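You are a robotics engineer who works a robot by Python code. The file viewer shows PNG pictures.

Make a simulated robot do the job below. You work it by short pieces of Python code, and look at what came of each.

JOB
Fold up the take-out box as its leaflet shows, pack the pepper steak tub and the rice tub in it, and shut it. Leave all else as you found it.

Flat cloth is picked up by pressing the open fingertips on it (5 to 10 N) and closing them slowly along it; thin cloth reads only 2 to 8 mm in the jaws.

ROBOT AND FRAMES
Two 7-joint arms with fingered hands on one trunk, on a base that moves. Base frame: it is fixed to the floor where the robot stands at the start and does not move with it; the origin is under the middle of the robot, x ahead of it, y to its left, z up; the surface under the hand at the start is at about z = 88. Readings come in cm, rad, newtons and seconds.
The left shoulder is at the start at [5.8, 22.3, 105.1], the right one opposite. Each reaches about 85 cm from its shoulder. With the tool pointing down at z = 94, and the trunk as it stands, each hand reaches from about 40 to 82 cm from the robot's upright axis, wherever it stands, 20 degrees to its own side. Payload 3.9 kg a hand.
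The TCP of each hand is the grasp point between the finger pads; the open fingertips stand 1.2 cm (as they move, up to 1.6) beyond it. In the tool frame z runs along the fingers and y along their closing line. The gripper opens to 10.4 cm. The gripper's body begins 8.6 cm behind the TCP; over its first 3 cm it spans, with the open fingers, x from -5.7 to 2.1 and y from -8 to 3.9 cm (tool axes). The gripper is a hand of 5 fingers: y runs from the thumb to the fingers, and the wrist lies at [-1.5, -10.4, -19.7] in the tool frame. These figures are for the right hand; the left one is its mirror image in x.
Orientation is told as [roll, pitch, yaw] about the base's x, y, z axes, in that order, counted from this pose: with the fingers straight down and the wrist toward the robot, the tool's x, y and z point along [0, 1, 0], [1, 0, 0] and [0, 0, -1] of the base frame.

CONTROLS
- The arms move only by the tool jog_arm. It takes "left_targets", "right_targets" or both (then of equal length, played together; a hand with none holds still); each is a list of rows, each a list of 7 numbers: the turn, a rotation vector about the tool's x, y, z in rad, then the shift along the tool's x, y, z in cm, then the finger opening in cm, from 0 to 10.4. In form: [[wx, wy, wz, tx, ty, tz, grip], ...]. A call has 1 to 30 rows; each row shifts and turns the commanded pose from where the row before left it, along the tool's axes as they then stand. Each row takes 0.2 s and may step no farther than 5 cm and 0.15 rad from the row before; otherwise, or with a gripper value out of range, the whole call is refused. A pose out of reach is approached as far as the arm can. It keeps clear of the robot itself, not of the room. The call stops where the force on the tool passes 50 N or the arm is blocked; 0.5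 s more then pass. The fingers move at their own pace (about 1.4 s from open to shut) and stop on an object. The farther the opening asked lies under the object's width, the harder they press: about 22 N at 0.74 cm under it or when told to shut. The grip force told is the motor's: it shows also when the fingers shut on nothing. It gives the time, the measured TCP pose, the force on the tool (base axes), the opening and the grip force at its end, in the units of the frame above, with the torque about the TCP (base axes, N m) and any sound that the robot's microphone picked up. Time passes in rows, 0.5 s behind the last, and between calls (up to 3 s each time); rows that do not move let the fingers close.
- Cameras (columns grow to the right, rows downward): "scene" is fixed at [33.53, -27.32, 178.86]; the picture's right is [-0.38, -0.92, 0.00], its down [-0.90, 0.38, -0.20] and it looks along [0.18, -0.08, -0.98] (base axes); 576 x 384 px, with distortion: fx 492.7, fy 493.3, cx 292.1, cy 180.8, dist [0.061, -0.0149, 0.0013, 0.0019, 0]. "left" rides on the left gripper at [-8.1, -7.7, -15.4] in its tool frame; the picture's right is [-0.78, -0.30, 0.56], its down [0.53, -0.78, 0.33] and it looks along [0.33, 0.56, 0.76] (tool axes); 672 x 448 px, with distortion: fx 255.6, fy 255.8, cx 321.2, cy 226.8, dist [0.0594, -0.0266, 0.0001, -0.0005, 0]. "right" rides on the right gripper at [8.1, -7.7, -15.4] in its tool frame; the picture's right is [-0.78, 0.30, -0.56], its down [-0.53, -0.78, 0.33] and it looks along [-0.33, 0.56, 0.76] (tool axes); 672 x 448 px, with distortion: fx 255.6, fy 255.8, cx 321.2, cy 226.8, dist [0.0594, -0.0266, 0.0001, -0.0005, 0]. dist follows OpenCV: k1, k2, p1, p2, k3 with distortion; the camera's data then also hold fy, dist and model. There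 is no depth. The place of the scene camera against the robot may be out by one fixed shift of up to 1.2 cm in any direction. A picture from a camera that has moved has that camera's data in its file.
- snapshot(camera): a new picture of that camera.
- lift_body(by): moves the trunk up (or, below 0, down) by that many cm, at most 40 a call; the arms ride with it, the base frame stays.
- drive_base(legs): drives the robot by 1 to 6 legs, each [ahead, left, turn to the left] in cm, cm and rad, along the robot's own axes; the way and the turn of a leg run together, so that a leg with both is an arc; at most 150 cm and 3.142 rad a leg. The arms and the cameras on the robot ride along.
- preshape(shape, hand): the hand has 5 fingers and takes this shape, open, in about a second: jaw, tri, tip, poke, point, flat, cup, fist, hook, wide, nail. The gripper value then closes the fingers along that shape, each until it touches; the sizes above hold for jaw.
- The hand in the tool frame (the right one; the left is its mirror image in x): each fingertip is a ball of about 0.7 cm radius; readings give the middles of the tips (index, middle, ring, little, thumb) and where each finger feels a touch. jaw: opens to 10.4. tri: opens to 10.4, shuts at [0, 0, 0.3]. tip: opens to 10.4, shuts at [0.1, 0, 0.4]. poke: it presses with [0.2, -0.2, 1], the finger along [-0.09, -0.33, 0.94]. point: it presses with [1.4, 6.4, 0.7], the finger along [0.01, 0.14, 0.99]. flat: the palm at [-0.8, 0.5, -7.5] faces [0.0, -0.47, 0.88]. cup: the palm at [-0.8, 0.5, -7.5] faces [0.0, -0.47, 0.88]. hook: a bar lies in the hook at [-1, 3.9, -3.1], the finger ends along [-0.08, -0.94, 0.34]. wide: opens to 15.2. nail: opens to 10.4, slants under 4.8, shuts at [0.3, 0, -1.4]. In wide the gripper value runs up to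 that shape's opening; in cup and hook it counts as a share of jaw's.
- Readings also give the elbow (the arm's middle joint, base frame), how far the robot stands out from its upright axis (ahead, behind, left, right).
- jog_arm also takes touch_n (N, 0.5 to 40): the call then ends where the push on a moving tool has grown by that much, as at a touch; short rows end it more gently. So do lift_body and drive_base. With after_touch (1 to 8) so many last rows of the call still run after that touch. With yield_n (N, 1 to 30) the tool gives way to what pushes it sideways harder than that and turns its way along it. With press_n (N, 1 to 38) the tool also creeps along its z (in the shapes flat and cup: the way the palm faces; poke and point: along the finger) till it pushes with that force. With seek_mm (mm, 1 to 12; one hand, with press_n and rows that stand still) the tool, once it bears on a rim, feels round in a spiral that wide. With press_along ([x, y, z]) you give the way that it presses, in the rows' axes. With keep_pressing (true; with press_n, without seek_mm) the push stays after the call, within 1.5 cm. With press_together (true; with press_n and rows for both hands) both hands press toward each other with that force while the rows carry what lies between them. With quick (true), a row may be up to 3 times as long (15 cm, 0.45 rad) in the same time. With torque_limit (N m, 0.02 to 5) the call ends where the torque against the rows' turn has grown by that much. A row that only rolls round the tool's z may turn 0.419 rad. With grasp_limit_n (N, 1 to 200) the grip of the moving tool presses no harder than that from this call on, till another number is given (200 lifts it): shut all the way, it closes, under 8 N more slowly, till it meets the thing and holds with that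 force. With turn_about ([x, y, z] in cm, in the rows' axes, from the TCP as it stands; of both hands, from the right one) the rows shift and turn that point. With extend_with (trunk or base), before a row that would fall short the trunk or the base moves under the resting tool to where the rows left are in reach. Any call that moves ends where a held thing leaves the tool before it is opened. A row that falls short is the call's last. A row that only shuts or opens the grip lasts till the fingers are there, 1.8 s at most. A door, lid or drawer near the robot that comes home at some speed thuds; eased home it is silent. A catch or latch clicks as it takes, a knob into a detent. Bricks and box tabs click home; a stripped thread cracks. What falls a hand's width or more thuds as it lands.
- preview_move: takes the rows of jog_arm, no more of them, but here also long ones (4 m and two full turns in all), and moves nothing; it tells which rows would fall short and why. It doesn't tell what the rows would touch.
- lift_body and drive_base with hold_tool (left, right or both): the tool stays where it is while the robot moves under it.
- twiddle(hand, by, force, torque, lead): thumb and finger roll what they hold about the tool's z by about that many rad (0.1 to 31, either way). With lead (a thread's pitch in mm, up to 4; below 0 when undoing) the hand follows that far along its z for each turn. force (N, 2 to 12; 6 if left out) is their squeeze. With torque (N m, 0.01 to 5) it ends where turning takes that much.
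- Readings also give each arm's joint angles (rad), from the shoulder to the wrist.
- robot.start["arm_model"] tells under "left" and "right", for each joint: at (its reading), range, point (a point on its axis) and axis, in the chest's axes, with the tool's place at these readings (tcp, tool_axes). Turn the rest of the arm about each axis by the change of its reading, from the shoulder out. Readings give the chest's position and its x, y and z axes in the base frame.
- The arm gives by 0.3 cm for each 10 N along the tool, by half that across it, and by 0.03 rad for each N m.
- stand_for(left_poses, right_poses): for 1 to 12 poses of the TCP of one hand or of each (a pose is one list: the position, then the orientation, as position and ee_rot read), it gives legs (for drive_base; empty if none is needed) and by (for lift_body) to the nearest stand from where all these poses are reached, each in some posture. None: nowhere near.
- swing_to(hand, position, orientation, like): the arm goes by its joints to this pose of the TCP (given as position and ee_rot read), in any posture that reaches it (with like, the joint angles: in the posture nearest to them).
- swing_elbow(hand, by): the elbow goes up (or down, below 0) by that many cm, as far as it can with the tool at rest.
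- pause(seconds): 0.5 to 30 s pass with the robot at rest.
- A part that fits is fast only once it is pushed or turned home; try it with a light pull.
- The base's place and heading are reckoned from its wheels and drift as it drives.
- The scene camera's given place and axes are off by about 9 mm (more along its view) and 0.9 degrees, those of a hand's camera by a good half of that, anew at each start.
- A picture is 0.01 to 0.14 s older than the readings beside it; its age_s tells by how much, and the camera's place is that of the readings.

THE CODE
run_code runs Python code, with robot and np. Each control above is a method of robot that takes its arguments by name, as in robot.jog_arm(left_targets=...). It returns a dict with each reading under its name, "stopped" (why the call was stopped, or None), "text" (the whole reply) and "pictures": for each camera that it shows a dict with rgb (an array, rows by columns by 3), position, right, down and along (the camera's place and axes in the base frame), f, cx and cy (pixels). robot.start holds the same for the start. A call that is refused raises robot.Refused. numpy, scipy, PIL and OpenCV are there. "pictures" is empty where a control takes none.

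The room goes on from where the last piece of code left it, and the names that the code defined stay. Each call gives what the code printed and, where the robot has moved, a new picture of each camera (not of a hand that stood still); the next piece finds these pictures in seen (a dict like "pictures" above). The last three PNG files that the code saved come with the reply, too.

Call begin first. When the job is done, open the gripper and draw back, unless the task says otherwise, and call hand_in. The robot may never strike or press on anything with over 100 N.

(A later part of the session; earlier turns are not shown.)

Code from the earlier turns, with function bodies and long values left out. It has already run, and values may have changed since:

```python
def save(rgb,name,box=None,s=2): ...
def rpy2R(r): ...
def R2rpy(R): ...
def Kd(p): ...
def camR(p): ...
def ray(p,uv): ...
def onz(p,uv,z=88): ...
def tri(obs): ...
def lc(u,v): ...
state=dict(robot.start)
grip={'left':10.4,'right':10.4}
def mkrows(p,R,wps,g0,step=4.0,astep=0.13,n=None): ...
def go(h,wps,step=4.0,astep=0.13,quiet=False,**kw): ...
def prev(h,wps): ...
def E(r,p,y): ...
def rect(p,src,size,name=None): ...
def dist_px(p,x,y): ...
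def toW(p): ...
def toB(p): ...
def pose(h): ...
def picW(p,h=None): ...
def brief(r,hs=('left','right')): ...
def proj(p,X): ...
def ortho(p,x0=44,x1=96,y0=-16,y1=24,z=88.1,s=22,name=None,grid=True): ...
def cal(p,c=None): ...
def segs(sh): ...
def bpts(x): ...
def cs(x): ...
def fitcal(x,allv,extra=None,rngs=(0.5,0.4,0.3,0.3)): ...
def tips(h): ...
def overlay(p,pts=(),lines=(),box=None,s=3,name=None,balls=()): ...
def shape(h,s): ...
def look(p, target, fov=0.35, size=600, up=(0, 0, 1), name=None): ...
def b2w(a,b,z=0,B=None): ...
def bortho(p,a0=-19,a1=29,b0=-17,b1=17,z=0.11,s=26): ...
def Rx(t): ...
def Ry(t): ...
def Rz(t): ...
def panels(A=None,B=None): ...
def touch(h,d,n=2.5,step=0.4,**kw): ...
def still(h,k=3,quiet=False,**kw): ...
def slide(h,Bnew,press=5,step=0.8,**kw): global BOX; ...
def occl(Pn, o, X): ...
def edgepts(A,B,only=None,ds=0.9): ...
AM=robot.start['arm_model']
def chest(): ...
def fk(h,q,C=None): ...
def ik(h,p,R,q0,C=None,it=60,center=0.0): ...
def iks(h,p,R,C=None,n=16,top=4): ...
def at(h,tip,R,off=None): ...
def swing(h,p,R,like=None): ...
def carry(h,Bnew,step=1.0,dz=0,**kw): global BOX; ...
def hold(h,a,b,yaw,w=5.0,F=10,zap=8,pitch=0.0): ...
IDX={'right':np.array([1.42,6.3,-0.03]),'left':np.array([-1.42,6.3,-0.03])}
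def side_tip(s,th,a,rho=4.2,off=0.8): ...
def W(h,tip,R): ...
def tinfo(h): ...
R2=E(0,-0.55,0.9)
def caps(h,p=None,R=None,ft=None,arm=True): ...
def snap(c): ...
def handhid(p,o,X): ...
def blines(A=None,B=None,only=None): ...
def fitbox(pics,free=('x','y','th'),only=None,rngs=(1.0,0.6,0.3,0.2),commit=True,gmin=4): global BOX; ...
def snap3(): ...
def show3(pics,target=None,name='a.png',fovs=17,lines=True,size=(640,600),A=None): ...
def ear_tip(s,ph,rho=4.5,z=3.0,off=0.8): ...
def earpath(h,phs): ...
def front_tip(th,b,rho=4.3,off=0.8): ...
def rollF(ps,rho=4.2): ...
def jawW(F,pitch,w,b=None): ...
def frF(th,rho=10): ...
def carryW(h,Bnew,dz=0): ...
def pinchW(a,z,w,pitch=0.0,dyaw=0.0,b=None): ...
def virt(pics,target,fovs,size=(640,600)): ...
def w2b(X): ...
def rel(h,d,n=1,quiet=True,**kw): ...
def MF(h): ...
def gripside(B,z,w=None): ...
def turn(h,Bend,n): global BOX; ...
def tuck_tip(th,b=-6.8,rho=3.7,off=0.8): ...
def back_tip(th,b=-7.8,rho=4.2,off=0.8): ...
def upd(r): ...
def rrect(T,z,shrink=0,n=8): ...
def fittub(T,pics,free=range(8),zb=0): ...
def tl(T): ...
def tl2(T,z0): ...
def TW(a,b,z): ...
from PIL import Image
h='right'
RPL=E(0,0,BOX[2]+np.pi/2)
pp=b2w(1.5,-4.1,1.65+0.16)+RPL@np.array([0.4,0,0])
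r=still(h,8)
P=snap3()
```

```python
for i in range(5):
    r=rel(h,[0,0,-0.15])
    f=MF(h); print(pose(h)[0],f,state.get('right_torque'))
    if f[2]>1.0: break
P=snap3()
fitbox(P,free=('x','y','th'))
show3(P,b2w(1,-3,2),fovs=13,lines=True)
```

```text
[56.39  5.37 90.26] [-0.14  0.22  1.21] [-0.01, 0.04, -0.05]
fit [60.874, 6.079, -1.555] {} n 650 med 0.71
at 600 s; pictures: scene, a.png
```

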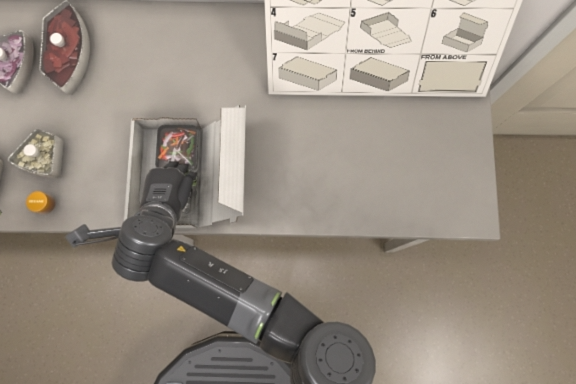

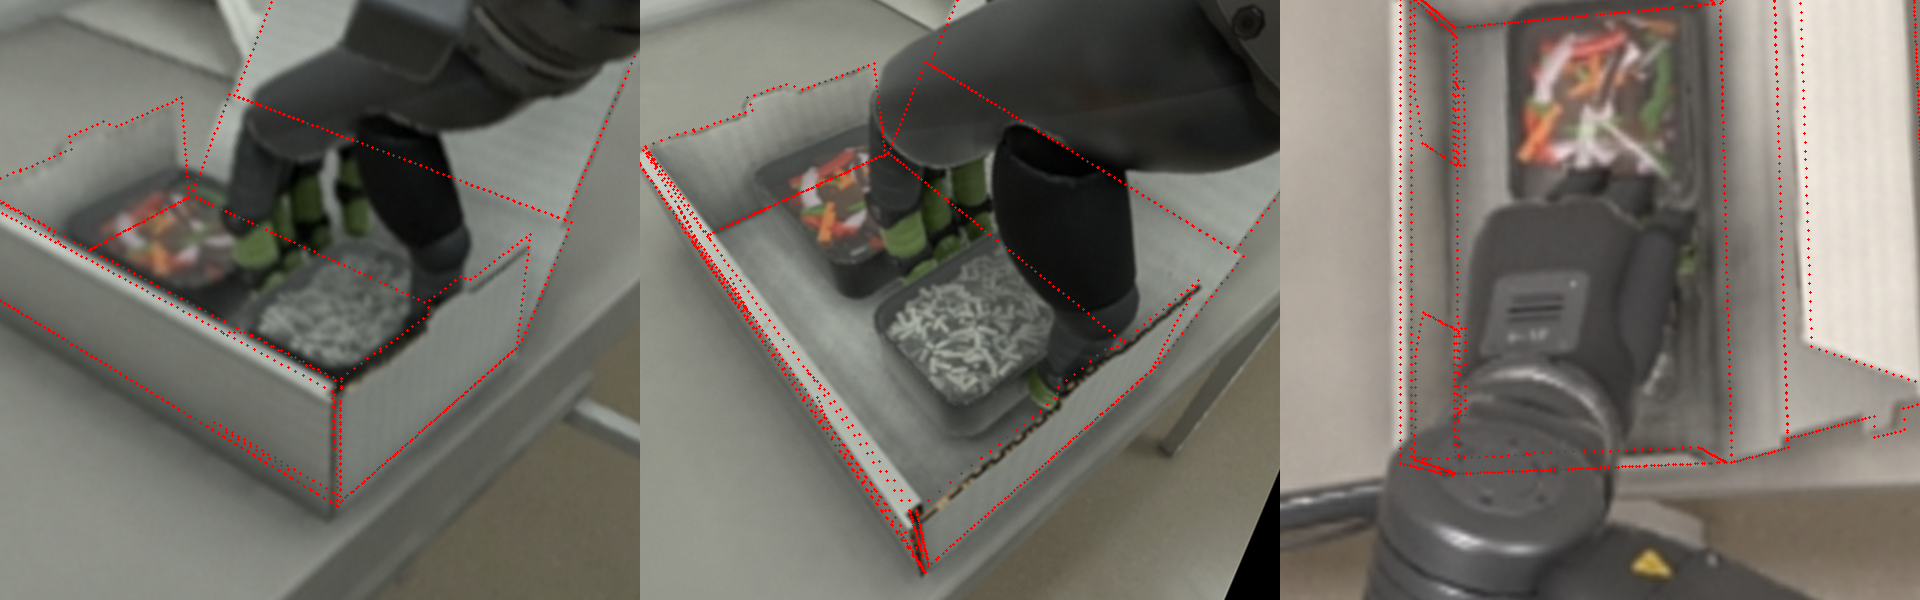

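```python
r=rel(h,[0,0,0.1])
for i in range(2):
    r=rel(h,[0.2,0,0]); r=still(h,5,quiet=True)
    print(pose(h)[0],r['right_mean force'],r['right_torque'])
P=snap3()
fitbox(P,free=('x','y','th'))
show3(P,b2w(1,0,2),fovs=15,lines=True)
```

```text
[56.55  5.32 90.48] [-0.69, -0.04, -0.5] [-0.01, 0.02, 0.0]
[56.85  5.36 90.38] [-0.4, 0.35, -0.24] [-0.04, -0.04, -0.03]
fit [61.309, 6.19, -1.55] {} n 653 med 0.6
at 604 s; pictures: scene, right, a.png
```

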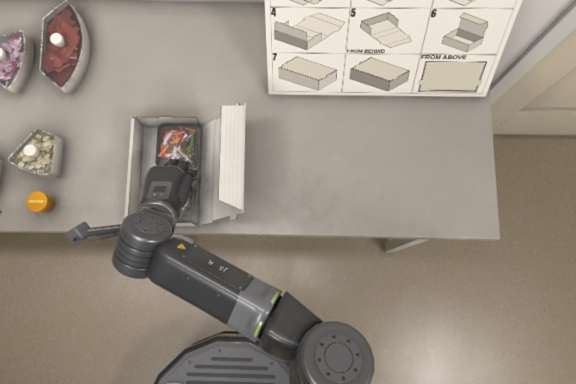

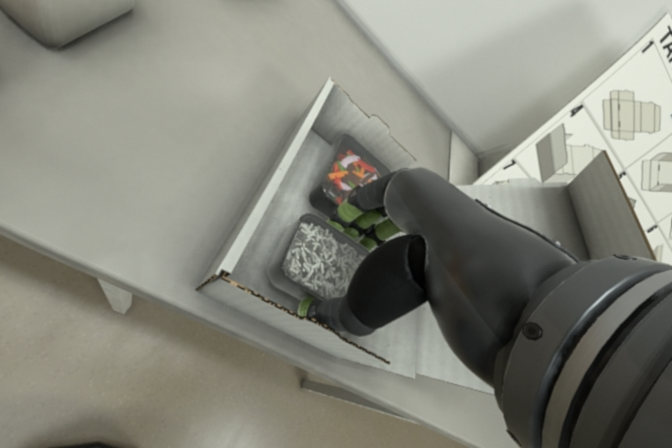

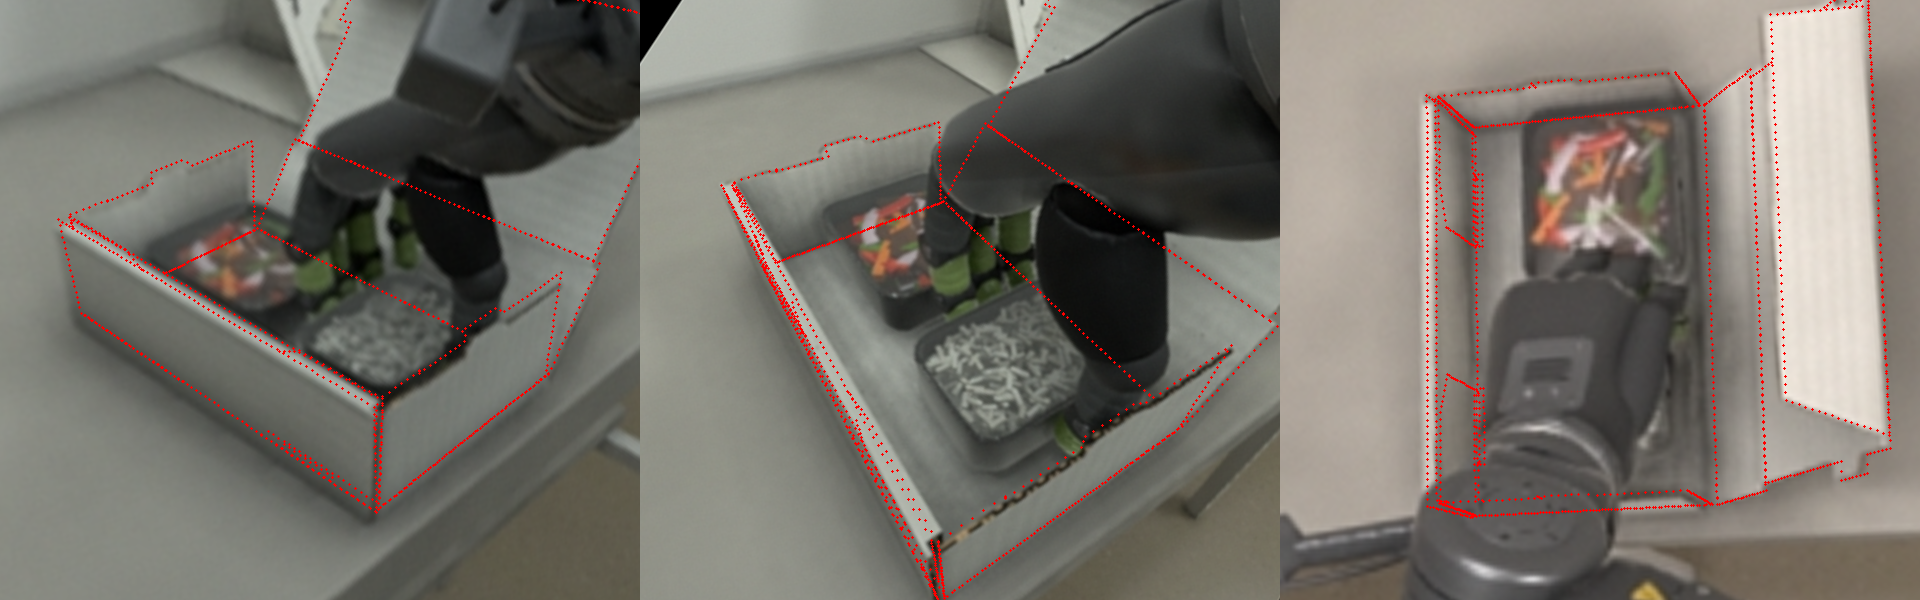

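```python
r=rel(h,[0,0,0.35])
grip[h]=5.45
r=still(h,6)
print(r['right_mean force'],r['right_torque'],state.get('right_touch'))
P=snap3()
show3(P,b2w(1,-2,2),fovs=13,lines=False)
```

```text
t=607.4 stop=None
 right p=[56.83  5.38 90.91] rpy=[-0.   -0.    0.02] F=[ 1.3  -0.74  2.1 ] w=5.56 gf=0.0
  | left_mean force: [0.03, 0.1, 0.11]
  | right_mean force: [0.34, -0.5, 0.35]
  | right_touch: [-, [-1.08, 5.09, -0.07], -, -, [0.01, -5.35, -2.08]]
[0.34, -0.5, 0.35] [0.01, -0.02, -0.05] [None, [-1.08, 5.09, -0.07], None, None, [0.01, -5.35, -2.08]]
at 607 s; pictures: scene, right, a.png
```

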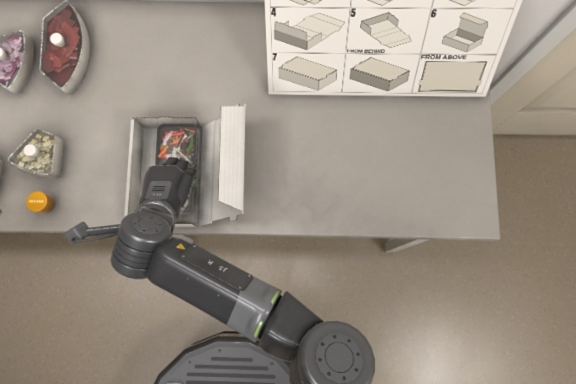

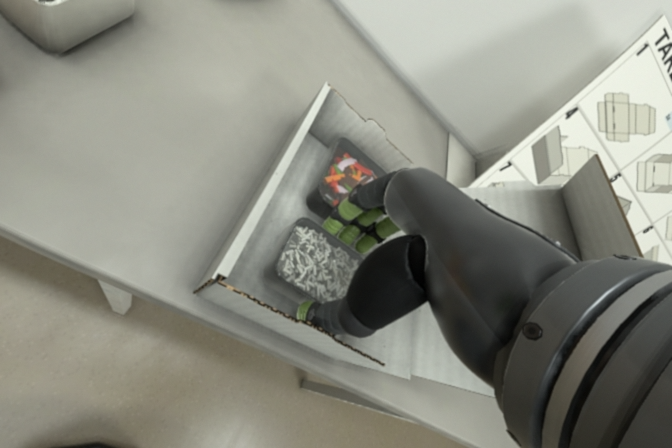

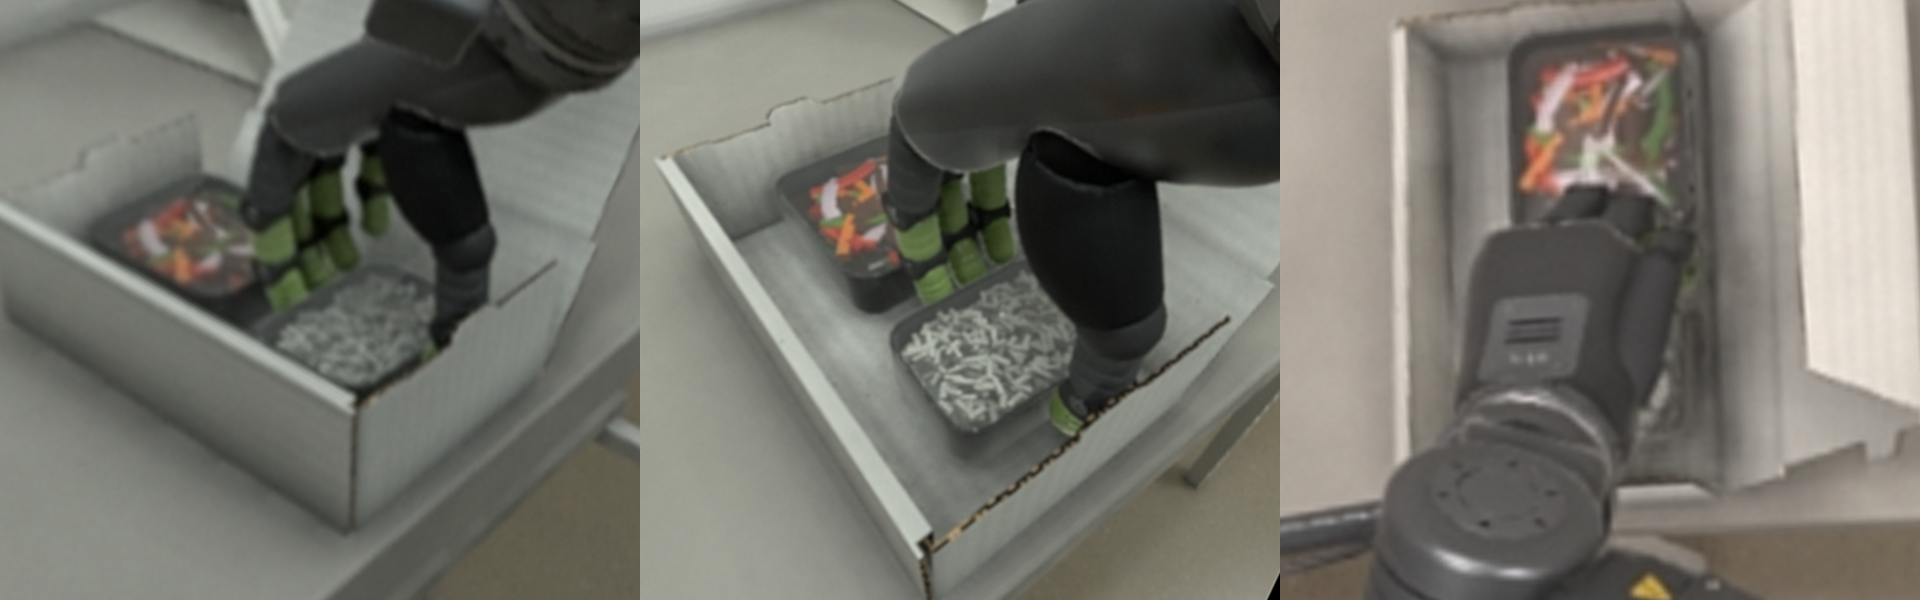

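```python
p0=pose(h)[0]
r=go(h,[(p0+[0,0,2],RPL)],step=0.4,quiet=True); print(MF(h),state.get('right_touch'))
r=go(h,[(p0+[0,0,12],RPL)],step=2)
P=snap3()
fitbox(P,free=('x','y','th'))
fitbox(P,free=('x','y','th','sL','sR','f','bk','lid','tk'),rngs=(0.4,0.3,0.2))
show3(P,b2w(1,0,3),fovs=16,lines=True)
show3(P,b2w(1,0,3),fovs=16,lines=False,name='b.png')
```

```text
[ 0.51 -0.32  0.35] None
t=610.5 stop=None
 right p=[ 56.9    5.39 102.72] rpy=[-0.    0.01  0.02] F=[ 0.02  0.45 -0.8 ] w=5.49 gf=0.0
fit [60.974, 6.328, -1.546] {} n 741 med 0.57
fit [61.049, 6.386, -1.547] {'sL': 93, 'sR': 87, 'f': 89, 'bk': 52, 'lid': 4, 'tk': 83} n 746 med 0.49
at 611 s; pictures: scene, right, a.png, b.png
```

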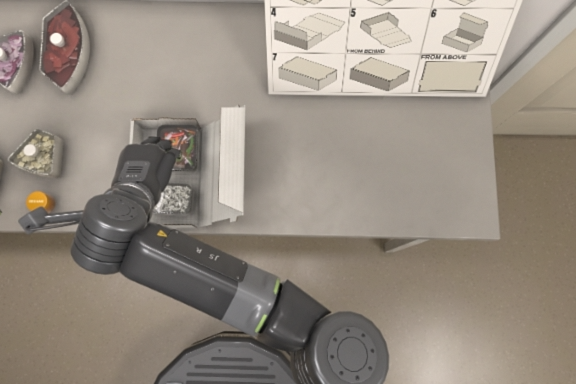

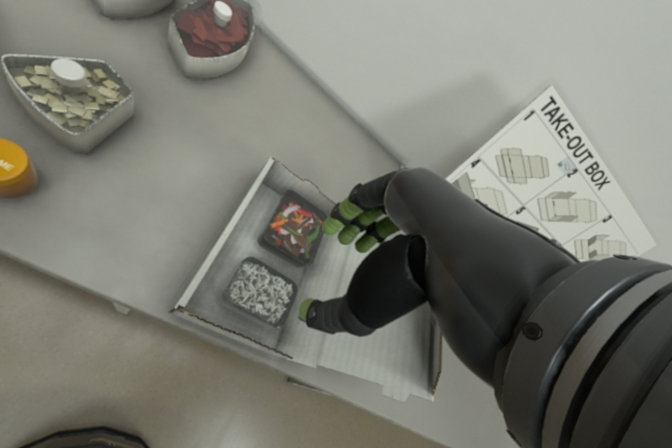

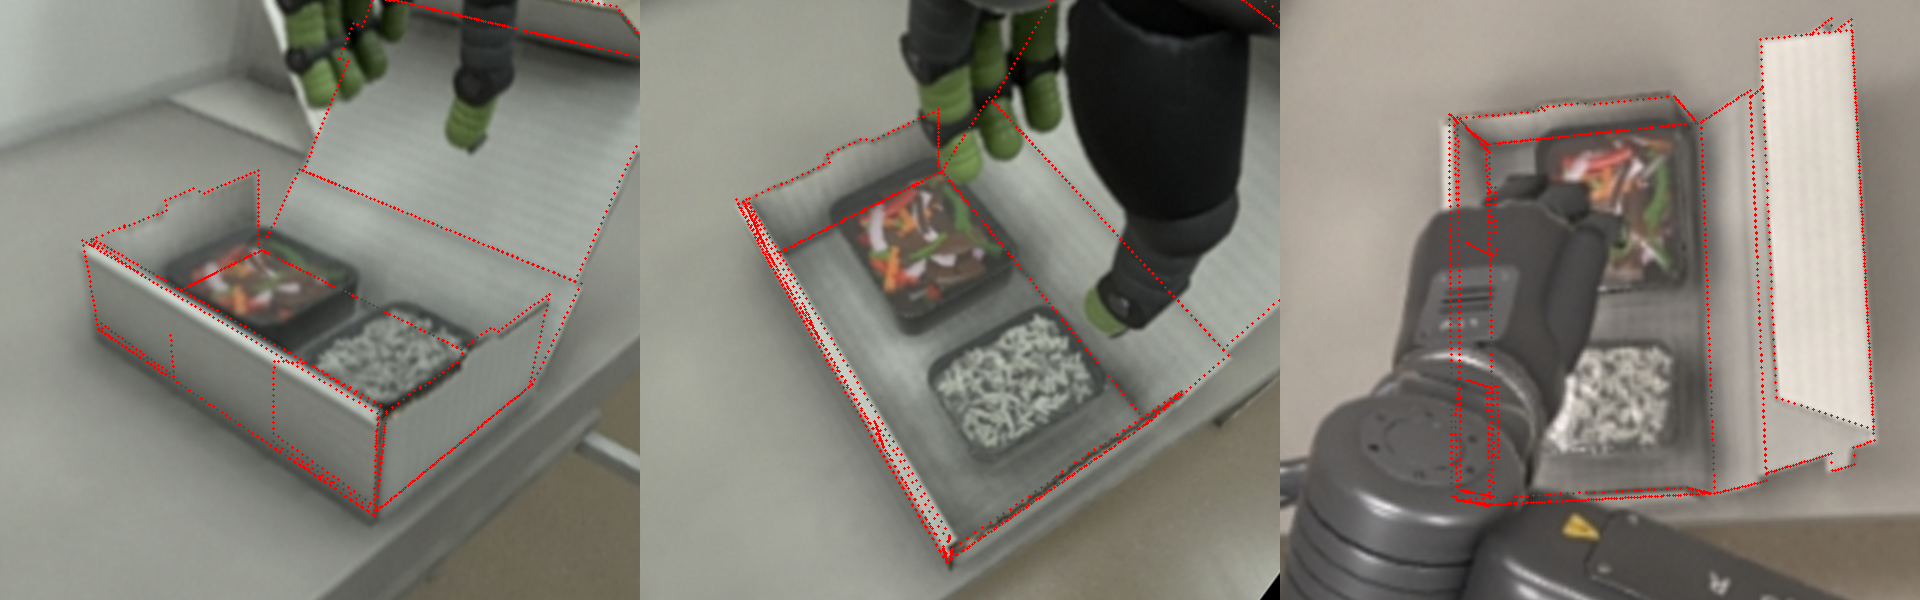

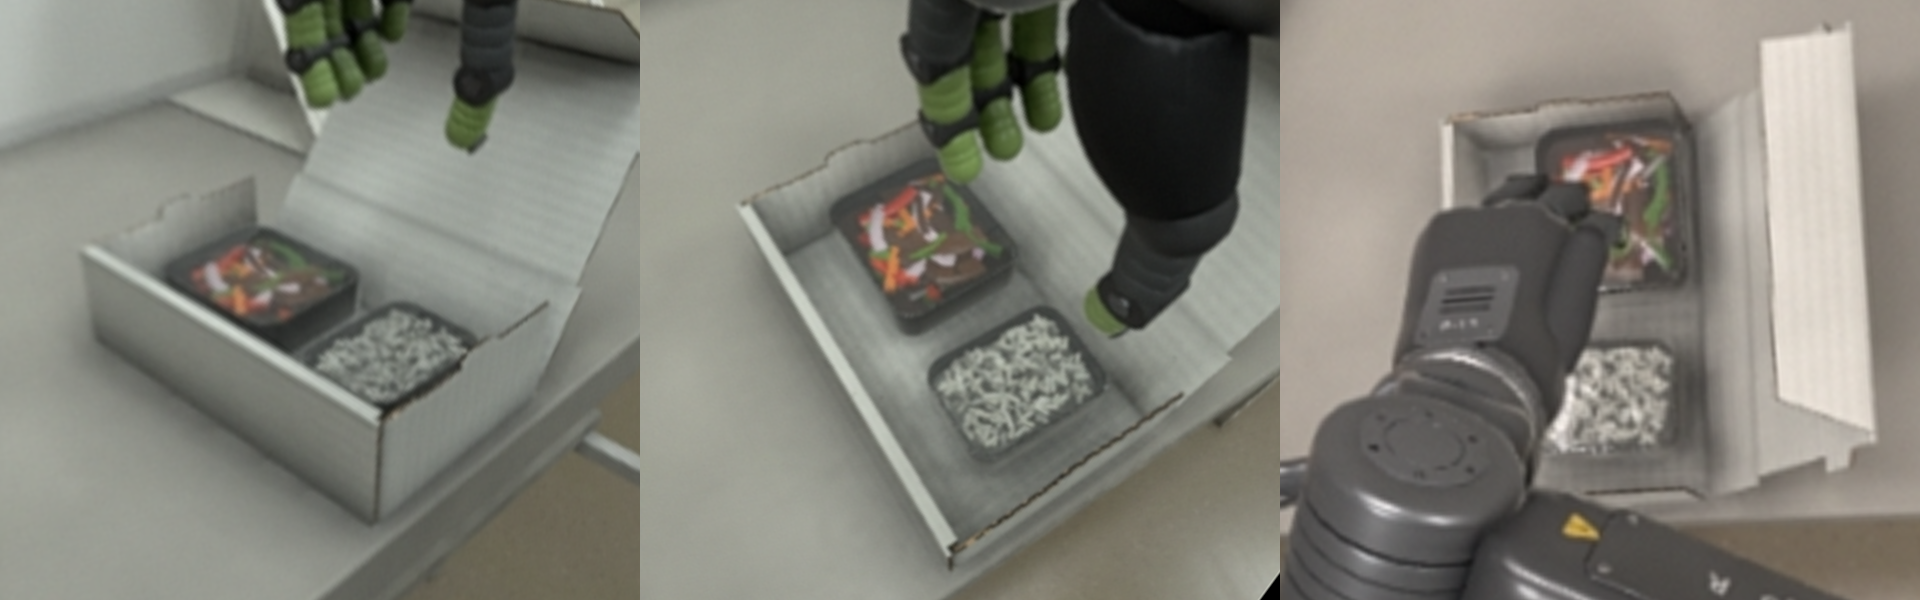

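```python
p0=pose(h)[0]
wps=[(np.array([p0[0],p0[1],110.]),RPL),(np.array([58,-14,110.]),E(0,0,-0.2)),(np.array([62,-27,103.]),E(0,0,-0.5))]
prev(h,wps)
r=go(h,wps)
P=snap3()
```

```text
every row is in reach
right fingertips at the last pose, as now bent (base frame): [[51.2, -45.8, 102.5], [49.9, -46.8, 102.5], [48.6, -47.9, 102.8], [47.5, -49.0, 104.0], [46.4, -40.6, 102.6]]
t=614.0 stop=None
 right p=[ 62.12 -26.95 102.83] rpy=[ 0.  -0.  -0.5] F=[0.33 0.25 0.3 ] w=5.49 gf=0.1
at 614 s; pictures: scene, right
```

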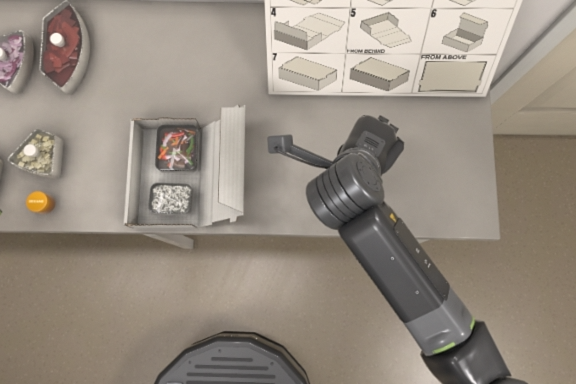

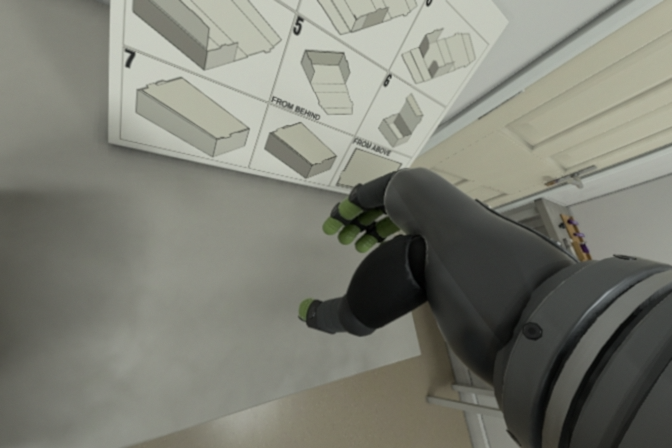

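```python
pr=[p for p in P if p.get('cam')=='right'][0] if 'cam' in P[0] else P[1]
ims=[look(pr,[81,-17,91],fov=0.22,size=(900,600))['rgb'],look(pr,[81,-29,91],fov=0.22,size=(900,600))['rgb']]
Image.fromarray(np.hstack(ims)).save('b.png')
fitbox(P,free=('x','y','th'))
fitbox(P,free=('x','y','th','sL','sR','f','bk','lid','tk'),rngs=(0.4,0.3,0.2))
show3(P,b2w(3,0,5),fovs=18,lines=True)
```

```text
fit [60.94, 6.457, -1.541] {} n 618 med 0.47
fit [61.05, 6.493, -1.54] {'sL': 92, 'sR': 85, 'f': 87, 'bk': 45, 'lid': 14, 'tk': 79} n 633 med 0.29
at 614 s; pictures: b.png, a.png
```

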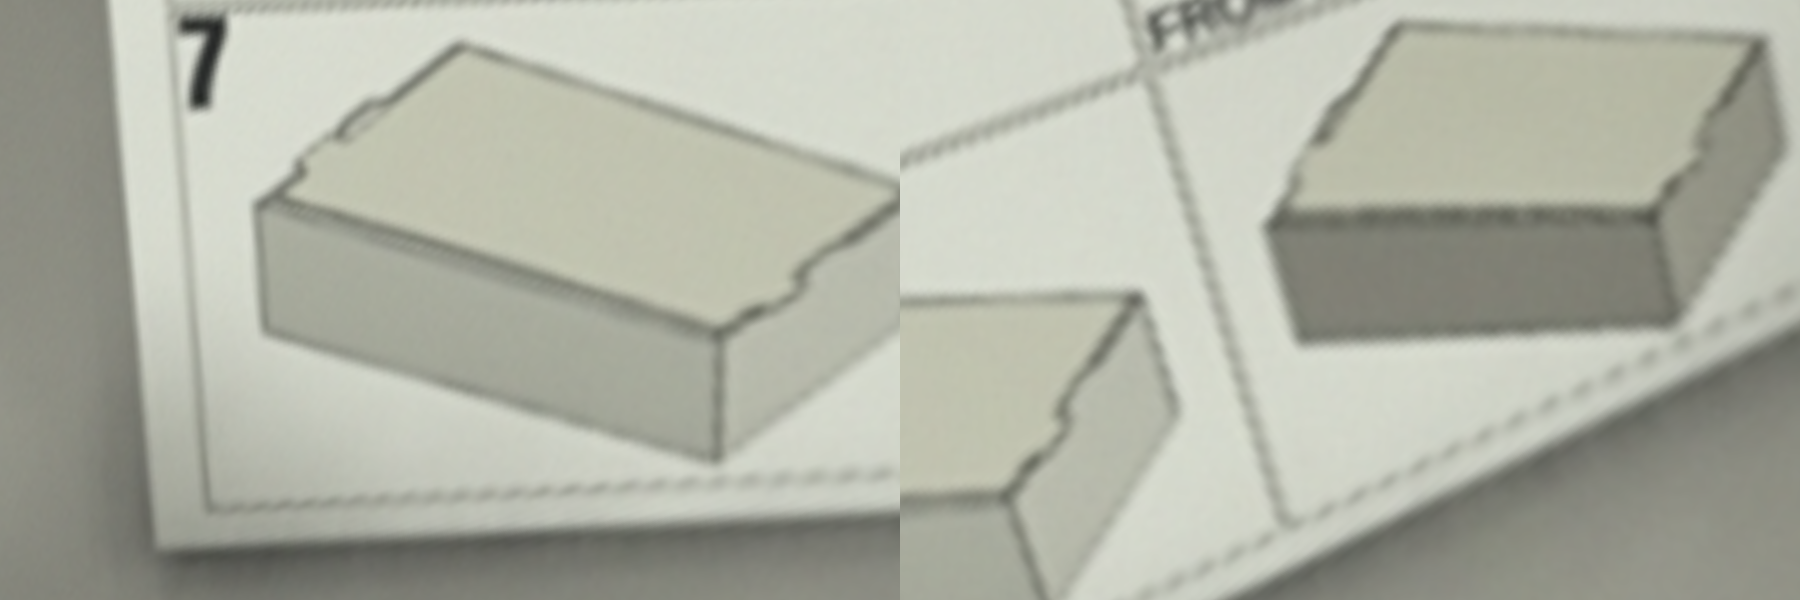

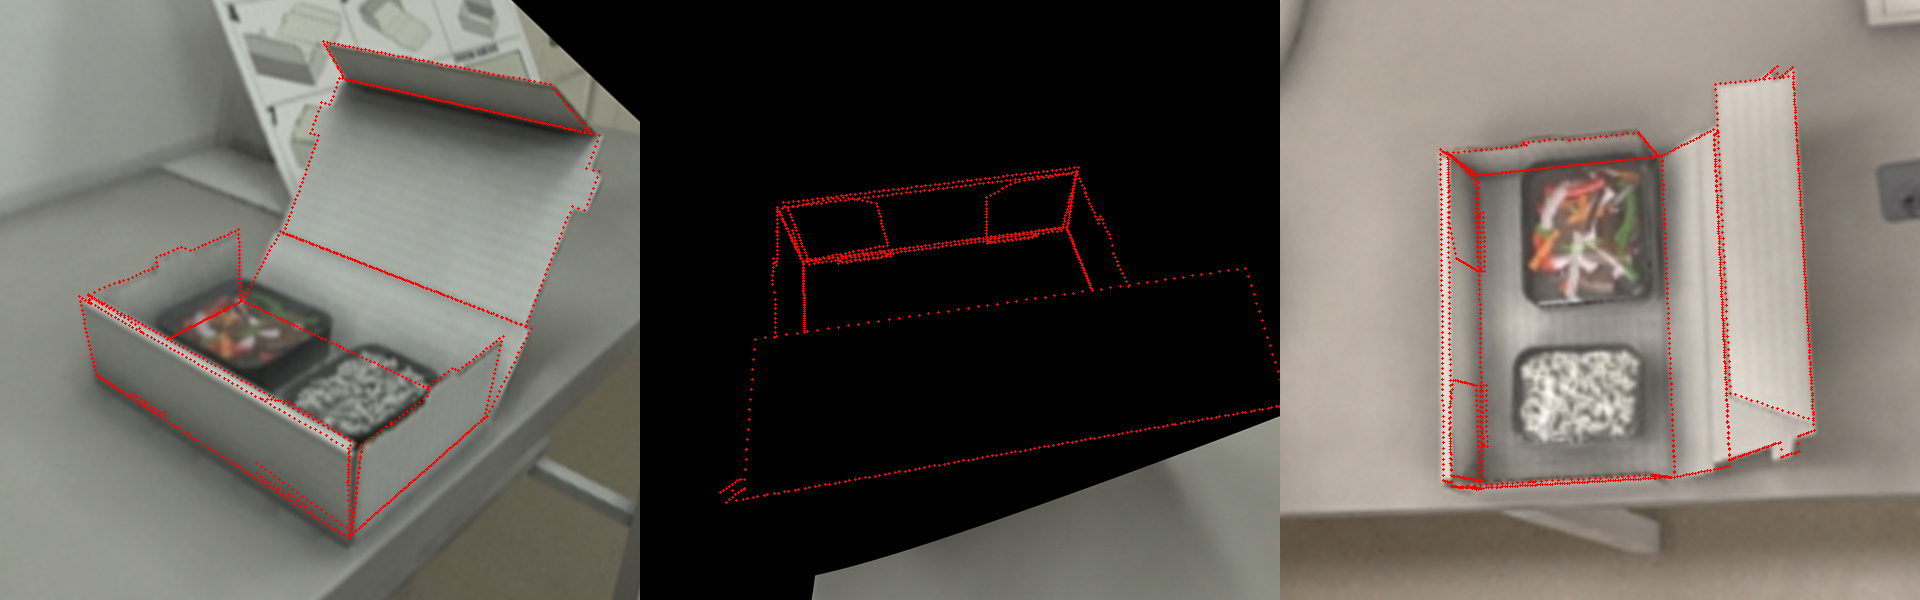

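```python
for s in ('poke','point'):
    r=shape('left',s); print(s,state['left_fingertips'],state['left_width'])
r=shape('right','point'); print(state['right_fingertips'],state['right_width'],grip)
P=snap3()
Image.fromarray(P[0]['rgb']).save('b.png')
print(state['left_joint angles'],state['right_joint angles'])
```

```text
poke [[-0.24, 0.36, 0.39], [0.92, -0.45, -4.48], [2.44, -0.73, -5.17], [3.85, -0.83, -5.71], [-0.95, -0.04, -3.76]] 0.02
point [[-1.38, 6.62, -0.17], [1.01, -0.84, -5.64], [2.5, -1.12, -5.65], [3.81, -1.01, -6.35], [-1.87, 3.33, -2.72]] 0.02
[[1.46, 6.72, -0.25], [-0.98, -0.89, -5.26], [-2.5, -1.03, -5.69], [-3.75, -1.05, -6.1], [1.91, 3.32, -2.73]] 0.0 {'left': 10.4, 'right': 10.4}
[0.377, 1.075, -0.272, 1.838, 1.536, -0.829, -0.429] [1.258, 0.649, -1.157, 1.393, 0.695, -1.463, 1.145]
at 619 s; pictures: scene, right, left, b.png
```

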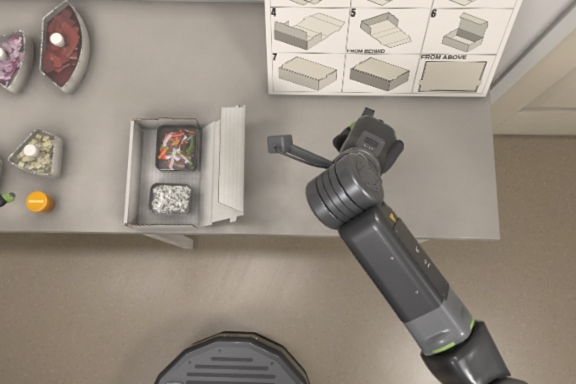

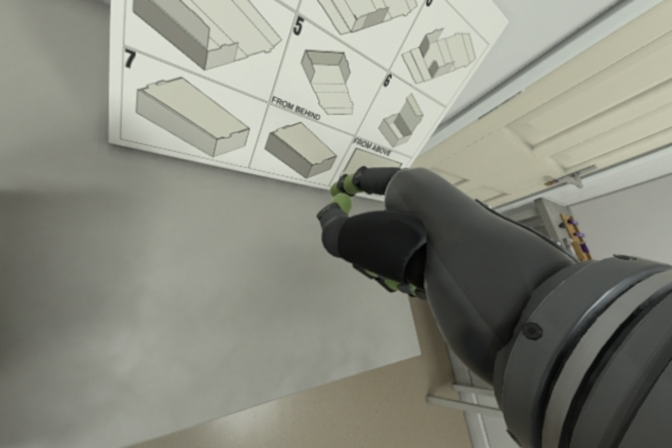

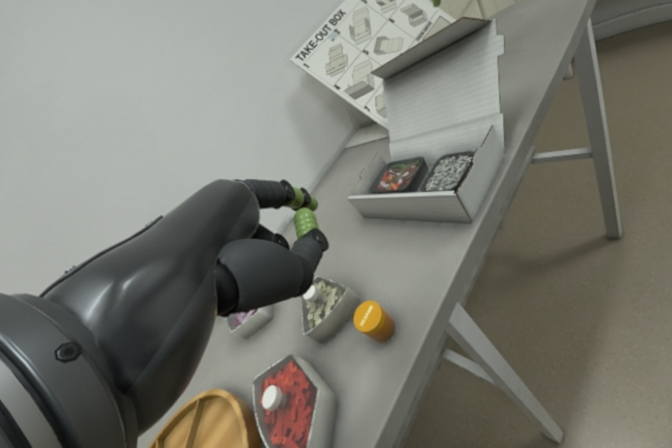

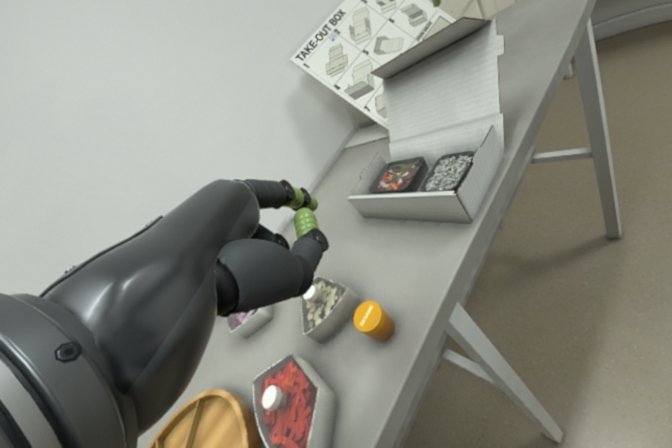

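```python
np.set_printoptions(precision=2,suppress=True)
print(IDX, AM['left']['range'])
c,Rc=chest(); print(c)
for dz in (0,-7,-14):
    C=(c+np.array([0,0,dz]),Rc)
    print('dz',dz)
    for pit,yaw in ((-0.75,-0.3),(-0.6,-0.3),(-0.9,-0.2)):
        R=E(0,pit,yaw)
        for q,m,el in iks('left',at('left',b2w(8.3,-8.8,1.0),R),R,C,top=2): print(' L',pit,yaw,q,round(m,2),el)
    for pit,yaw in ((-0.55,0.9),(-0.4,1.1)):
      for tp in (b2w(18,0,6),b2w(6,0,7)):
        R=E(0,pit,yaw)
        for q,m,el in iks('right',at('right',tp,R),R,C,top=2): print(' R',pit,yaw,tp,q,round(m,2),el)
```

```text
{'right': array([ 1.42,  6.3 , -0.03]), 'left': array([-1.42,  6.3 , -0.03])} [[-1.15192, 2.96706], [-0.40143, 2.56563], [-2.56563, 2.56563], [0.03491, 2.51327], [-2.86234, 2.86234], [-2.00713, 2.00713], [-3.00197, 3.00197]]
[ -2.57   0.51 125.78]
dz 0
 L -0.75 -0.3 [ 0.34  0.38 -1.1   1.64 -0.94 -0.72  1.52] 0.78 [12.55 33.41 96.69]
 L -0.75 -0.3 [ 0.27  0.34 -0.99  1.64  2.18  0.65 -1.7 ] 0.68 [10.68 32.28 95.67]
 L -0.6 -0.3 [ 0.41  0.41 -1.11  1.74 -0.59 -0.83  1.27] 0.78 [14.32 34.21 97.73]
 L -0.6 -0.3 [ 0.12  0.19 -0.7   1.74 -0.52 -0.62  0.78] 0.59 [ 6.7  27.88 93.73]
 L -0.9 -0.2 [ 0.15  0.19 -0.88  1.49 -1.46 -0.65  1.75] 0.6 [ 7.56 27.74 93.87]
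 L -0.9 -0.2 [ 0.01  0.04 -0.61  1.49  1.44  0.41 -1.39] 0.44 [ 3.18 22.96 92.98]
 R -0.55 0.9 [ 61.61 -11.5   93.98] [ 0.65  0.6  -0.66  1.21  1.85 -0.69 -1.17] 1.0 [ 19.2  -39.25 104.84]
 R -0.55 0.9 [ 61.61 -11.5   93.98] [ 1.15  0.78 -1.65  1.21 -0.04  0.4   1.28] 0.91 [ 23.73 -43.19 115.66]
 R -0.55 0.9 [61.24  0.5  94.98] [ 0.87  0.56 -1.13  1.32  1.73 -0.34 -0.79] 0.96 [ 23.62 -37.53 107.94]
 R -0.55 0.9 [61.24  0.5  94.98] [ 1.26  0.59 -1.8   1.32  0.5   0.13  0.86] 0.77 [ 27.88 -38.39 116.66]
 R -0.4 1.1 [ 61.61 -11.5   93.98] [ 1.18  0.67 -1.51  0.98 -0.58  0.73  1.66] 0.94 [ 26.03 -40.49 115.64]
 R -0.4 1.1 [ 61.61 -11.5   93.98] [ 0.8   0.48 -0.55  0.98  1.66 -1.08 -1.22] 0.88 [ 23.54 -35.86 106.48]
 R -0.4 1.1 [61.24  0.5  94.98] [ 1.01  0.49 -1.15  1.12  1.9  -0.67 -1.  ] 0.89 [ 26.81 -35.45 110.69]
 R -0.4 1.1 [61.24  0.5  94.98] [ 0.86  0.4  -0.81  1.12  1.6  -0.84 -0.96] 0.8 [ 25.38 -33.05 106.82]
dz -7
 L -0.75 -0.3 [ 0.43  0.44 -1.11  1.85 -0.7  -0.86  1.31] 0.66 [14.74 35.11 91.31]
 L -0.75 -0.3 [ 0.1   0.18 -0.67  1.85 -0.59 -0.59  0.78] 0.58 [ 6.02 27.48 86.57]
 L -0.6 -0.3 [ 0.49  0.44 -1.09  1.93 -0.41 -0.98  1.11] 0.59 [16.39 35.14 92.19]
 L -0.6 -0.3 [ 0.23  0.25 -0.77  1.93 -0.38 -0.85  0.73] 0.59 [ 9.95 29.77 87.8 ]
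 L -0.9 -0.2 [ 0.18  0.23 -0.87  1.73 -1.14 -0.7   1.4 ] 0.64 [ 8.2  29.04 87.22]
 L -0.9 -0.2 [ 0.17  0.23 -0.87  1.73  2.    0.69 -1.75] 0.63 [ 8.14 28.99 87.19]
 R -0.55 0.9 [ 61.61 -11.5   93.98] [ 0.69  0.64 -0.59  1.36  1.67 -0.77 -0.91] 1.05 [ 19.5  -40.48  99.22]
 R -0.55 0.9 [ 61.61 -11.5   93.98] [ 0.85  0.77 -0.92  1.36  1.95 -0.59 -0.98] 0.91 [ 20.35 -43.38 103.48]
 R -0.55 0.9 [61.24  0.5  94.98] [ 1.2   0.67 -1.49  1.46  1.75 -0.21 -0.48] 1.05 [ 26.26 -40.49 109.19]
 R -0.55 0.9 [61.24  0.5  94.98] [ 0.99  0.63 -1.16  1.46  1.52 -0.4  -0.44] 1.03 [ 24.59 -39.46 104.32]
 R -0.4 1.1 [ 61.61 -11.5   93.98] [ 1.32  0.75 -1.56  1.13 -0.63  0.72  1.83] 1.0 [ 25.71 -42.54 112.64]
 R -0.4 1.1 [ 61.61 -11.5   93.98] [ 0.88  0.56 -0.61  1.13  1.68 -1.09 -1.04] 0.91 [ 24.02 -38.25 102.13]
 R -0.4 1.1 [61.24  0.5  94.98] [ 0.97  0.47 -0.86  1.24  1.59 -0.88 -0.77] 0.87 [ 26.57 -35.1  102.97]
 R -0.4 1.1 [61.24  0.5  94.98] [ 1.37  0.59 -1.63  1.24 -0.83  0.51  2.14] 0.86 [ 28.99 -38.16 113.2 ]
dz -14
 L -0.75 -0.3 [ 0.52  0.45 -1.09  2.02 -0.49 -1.    1.15] 0.49 [17.3  35.67 85.98]
 L -0.75 -0.3 [ 0.24  0.25 -0.75  2.02 -0.44 -0.83  0.74] 0.49 [10.34 29.57 80.86]
 L -0.6 -0.3 [ 0.37  0.28 -0.8   2.07 -0.25 -1.08  0.69] 0.44 [14.1  30.48 82.43]
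 L -0.6 -0.3 [ 0.59  0.43 -1.05  2.07 -0.24 -1.15  1.  ] 0.44 [19.09 35.1  86.9 ]
 L -0.9 -0.2 [ 0.59  0.43 -1.28  1.92 -0.81 -1.12  1.45] 0.59 [18.89 34.85 86.63]
 L -0.9 -0.2 [ 0.37  0.34 -1.02  1.92  2.28  0.94 -1.88] 0.58 [13.65 32.19 82.72]
 R -0.55 0.9 [ 61.61 -11.5   93.98] [ 0.83  0.74 -0.68  1.46  1.68 -0.77 -0.72] 1.05 [ 20.71 -42.83  96.18]
 R -0.55 0.9 [ 61.61 -11.5   93.98] [ 1.41  0.92 -1.63  1.46 -0.6   0.37  1.99] 0.94 [ 22.4  -46.41 108.26]
 R -0.55 0.9 [61.24  0.5  94.98] [ 1.11  0.67 -1.15  1.55  1.44 -0.49 -0.25] 0.96 [ 25.57 -40.53 100.65]
 R -0.55 0.9 [61.24  0.5  94.98] [ 0.73  0.33 -0.43  1.55  1.11 -0.98 -0.47] 0.73 [ 23.33 -31.58  89.75]
 R -0.4 1.1 [ 61.61 -11.5   93.98] [ 1.48  0.79 -1.62  1.21 -0.66  0.75  1.98] 0.95 [ 25.47 -43.59 109.57]
 R -0.4 1.1 [ 61.61 -11.5   93.98] [ 0.99  0.62 -0.66  1.21  1.7  -1.14 -0.9 ] 0.87 [ 25.   -39.68  98.28]
 R -0.4 1.1 [61.24  0.5  94.98] [ 1.09  0.5  -0.87  1.31  1.59 -0.95 -0.63] 0.9 [ 27.86 -36.03  99.23]
 R -0.4 1.1 [61.24  0.5  94.98] [ 0.95  0.36 -0.56  1.31  1.35 -1.15 -0.65] 0.76 [ 27.44 -32.25  95.23]
at 619 s; pictures: none, as the robot has not moved
```

```python
RLH=E(0,-0.75,-0.3); RRV=E(0,-0.55,1.0)
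print(tips('left')[0],tips('right')[0])
wl=[W('left',[48,18,104],E(0,-0.6,-0.5)),W('left',b2w(0,-14,8),RLH),W('left',b2w(0,-13,4.3),RLH)]
prev('left',wl+[W('left',b2w(8.3,-13,4.3),RLH),W('left',b2w(8.3,-8.8,1),RLH)])
wr=[W('right',[66,-24,104],E(0,-0.3,0.3)),W('right',[65,-20,98],RRV)]
prev('right',wr+[W('right',b2w(21,0,5),R2),W('right',b2w(6,0,7),R2)])
```

```text
[ 53.14  24.97 106.55] [ 68.72 -28.86 103.08]
every row is in reach
left fingertips at the last pose, as now bent (base frame): [[49.9, -16.8, 89.0], [44.6, -9.1, 88.4], [45.2, -7.6, 88.6], [45.8, -6.6, 88.9], [46.5, -14.4, 88.7]]
every row is in reach
right fingertips at the last pose, as now bent (base frame): [[59.0, -17.8, 95.5], [52.2, -24.2, 95.9], [52.5, -25.7, 96.1], [52.9, -26.9, 96.5], [55.1, -19.4, 95.9]]
at 619 s; pictures: scene
```

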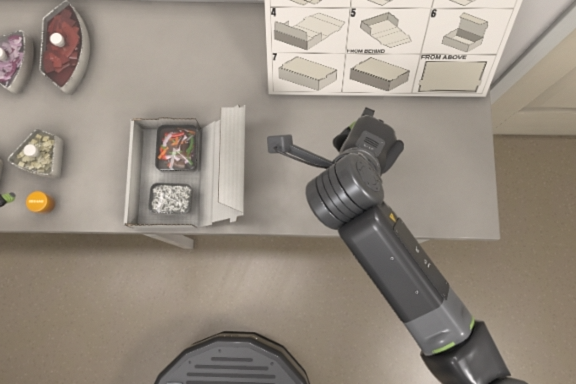

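```python
r=go('right',wr); r=go('left',wl)
print(state['left_joint angles'],state['right_joint angles'])
P=snap3()
fitbox(P,free=('x','y','th'))
fitbox(P,free=('x','y','th','sL','sR','f','bk','lid','tk'),rngs=(0.8,0.5,0.3,0.2))
show3(P,b2w(3,0,5),fovs=18,lines=True)
```

```text
t=622.0 stop=None
 right p=[ 63.36 -25.26  94.84] rpy=[-0.   -0.56  1.  ] F=[ 0.91  0.17 -0.4 ] w=9.61 gf=0.0
t=624.8 stop=None
 left p=[44.22  8.97 88.06] rpy=[ 0.   -0.75 -0.3 ] F=[-0.21 -0.53 -0.7 ] w=0.02 gf=0.0
[-0.23, 0.12, -0.293, 1.953, -0.023, -0.298, 0.07] [0.946, 0.632, -0.808, 0.773, 2.196, -1.007, -1.487]
fit [61.049, 6.53, -1.548] {} n 612 med 0.5
fit [61.122, 6.391, -1.549] {'sL': 93, 'sR': 84, 'f': 86, 'bk': 44, 'lid': 16, 'tk': 76} n 607 med 0.44
at 625 s; pictures: scene, right, left, a.png
```

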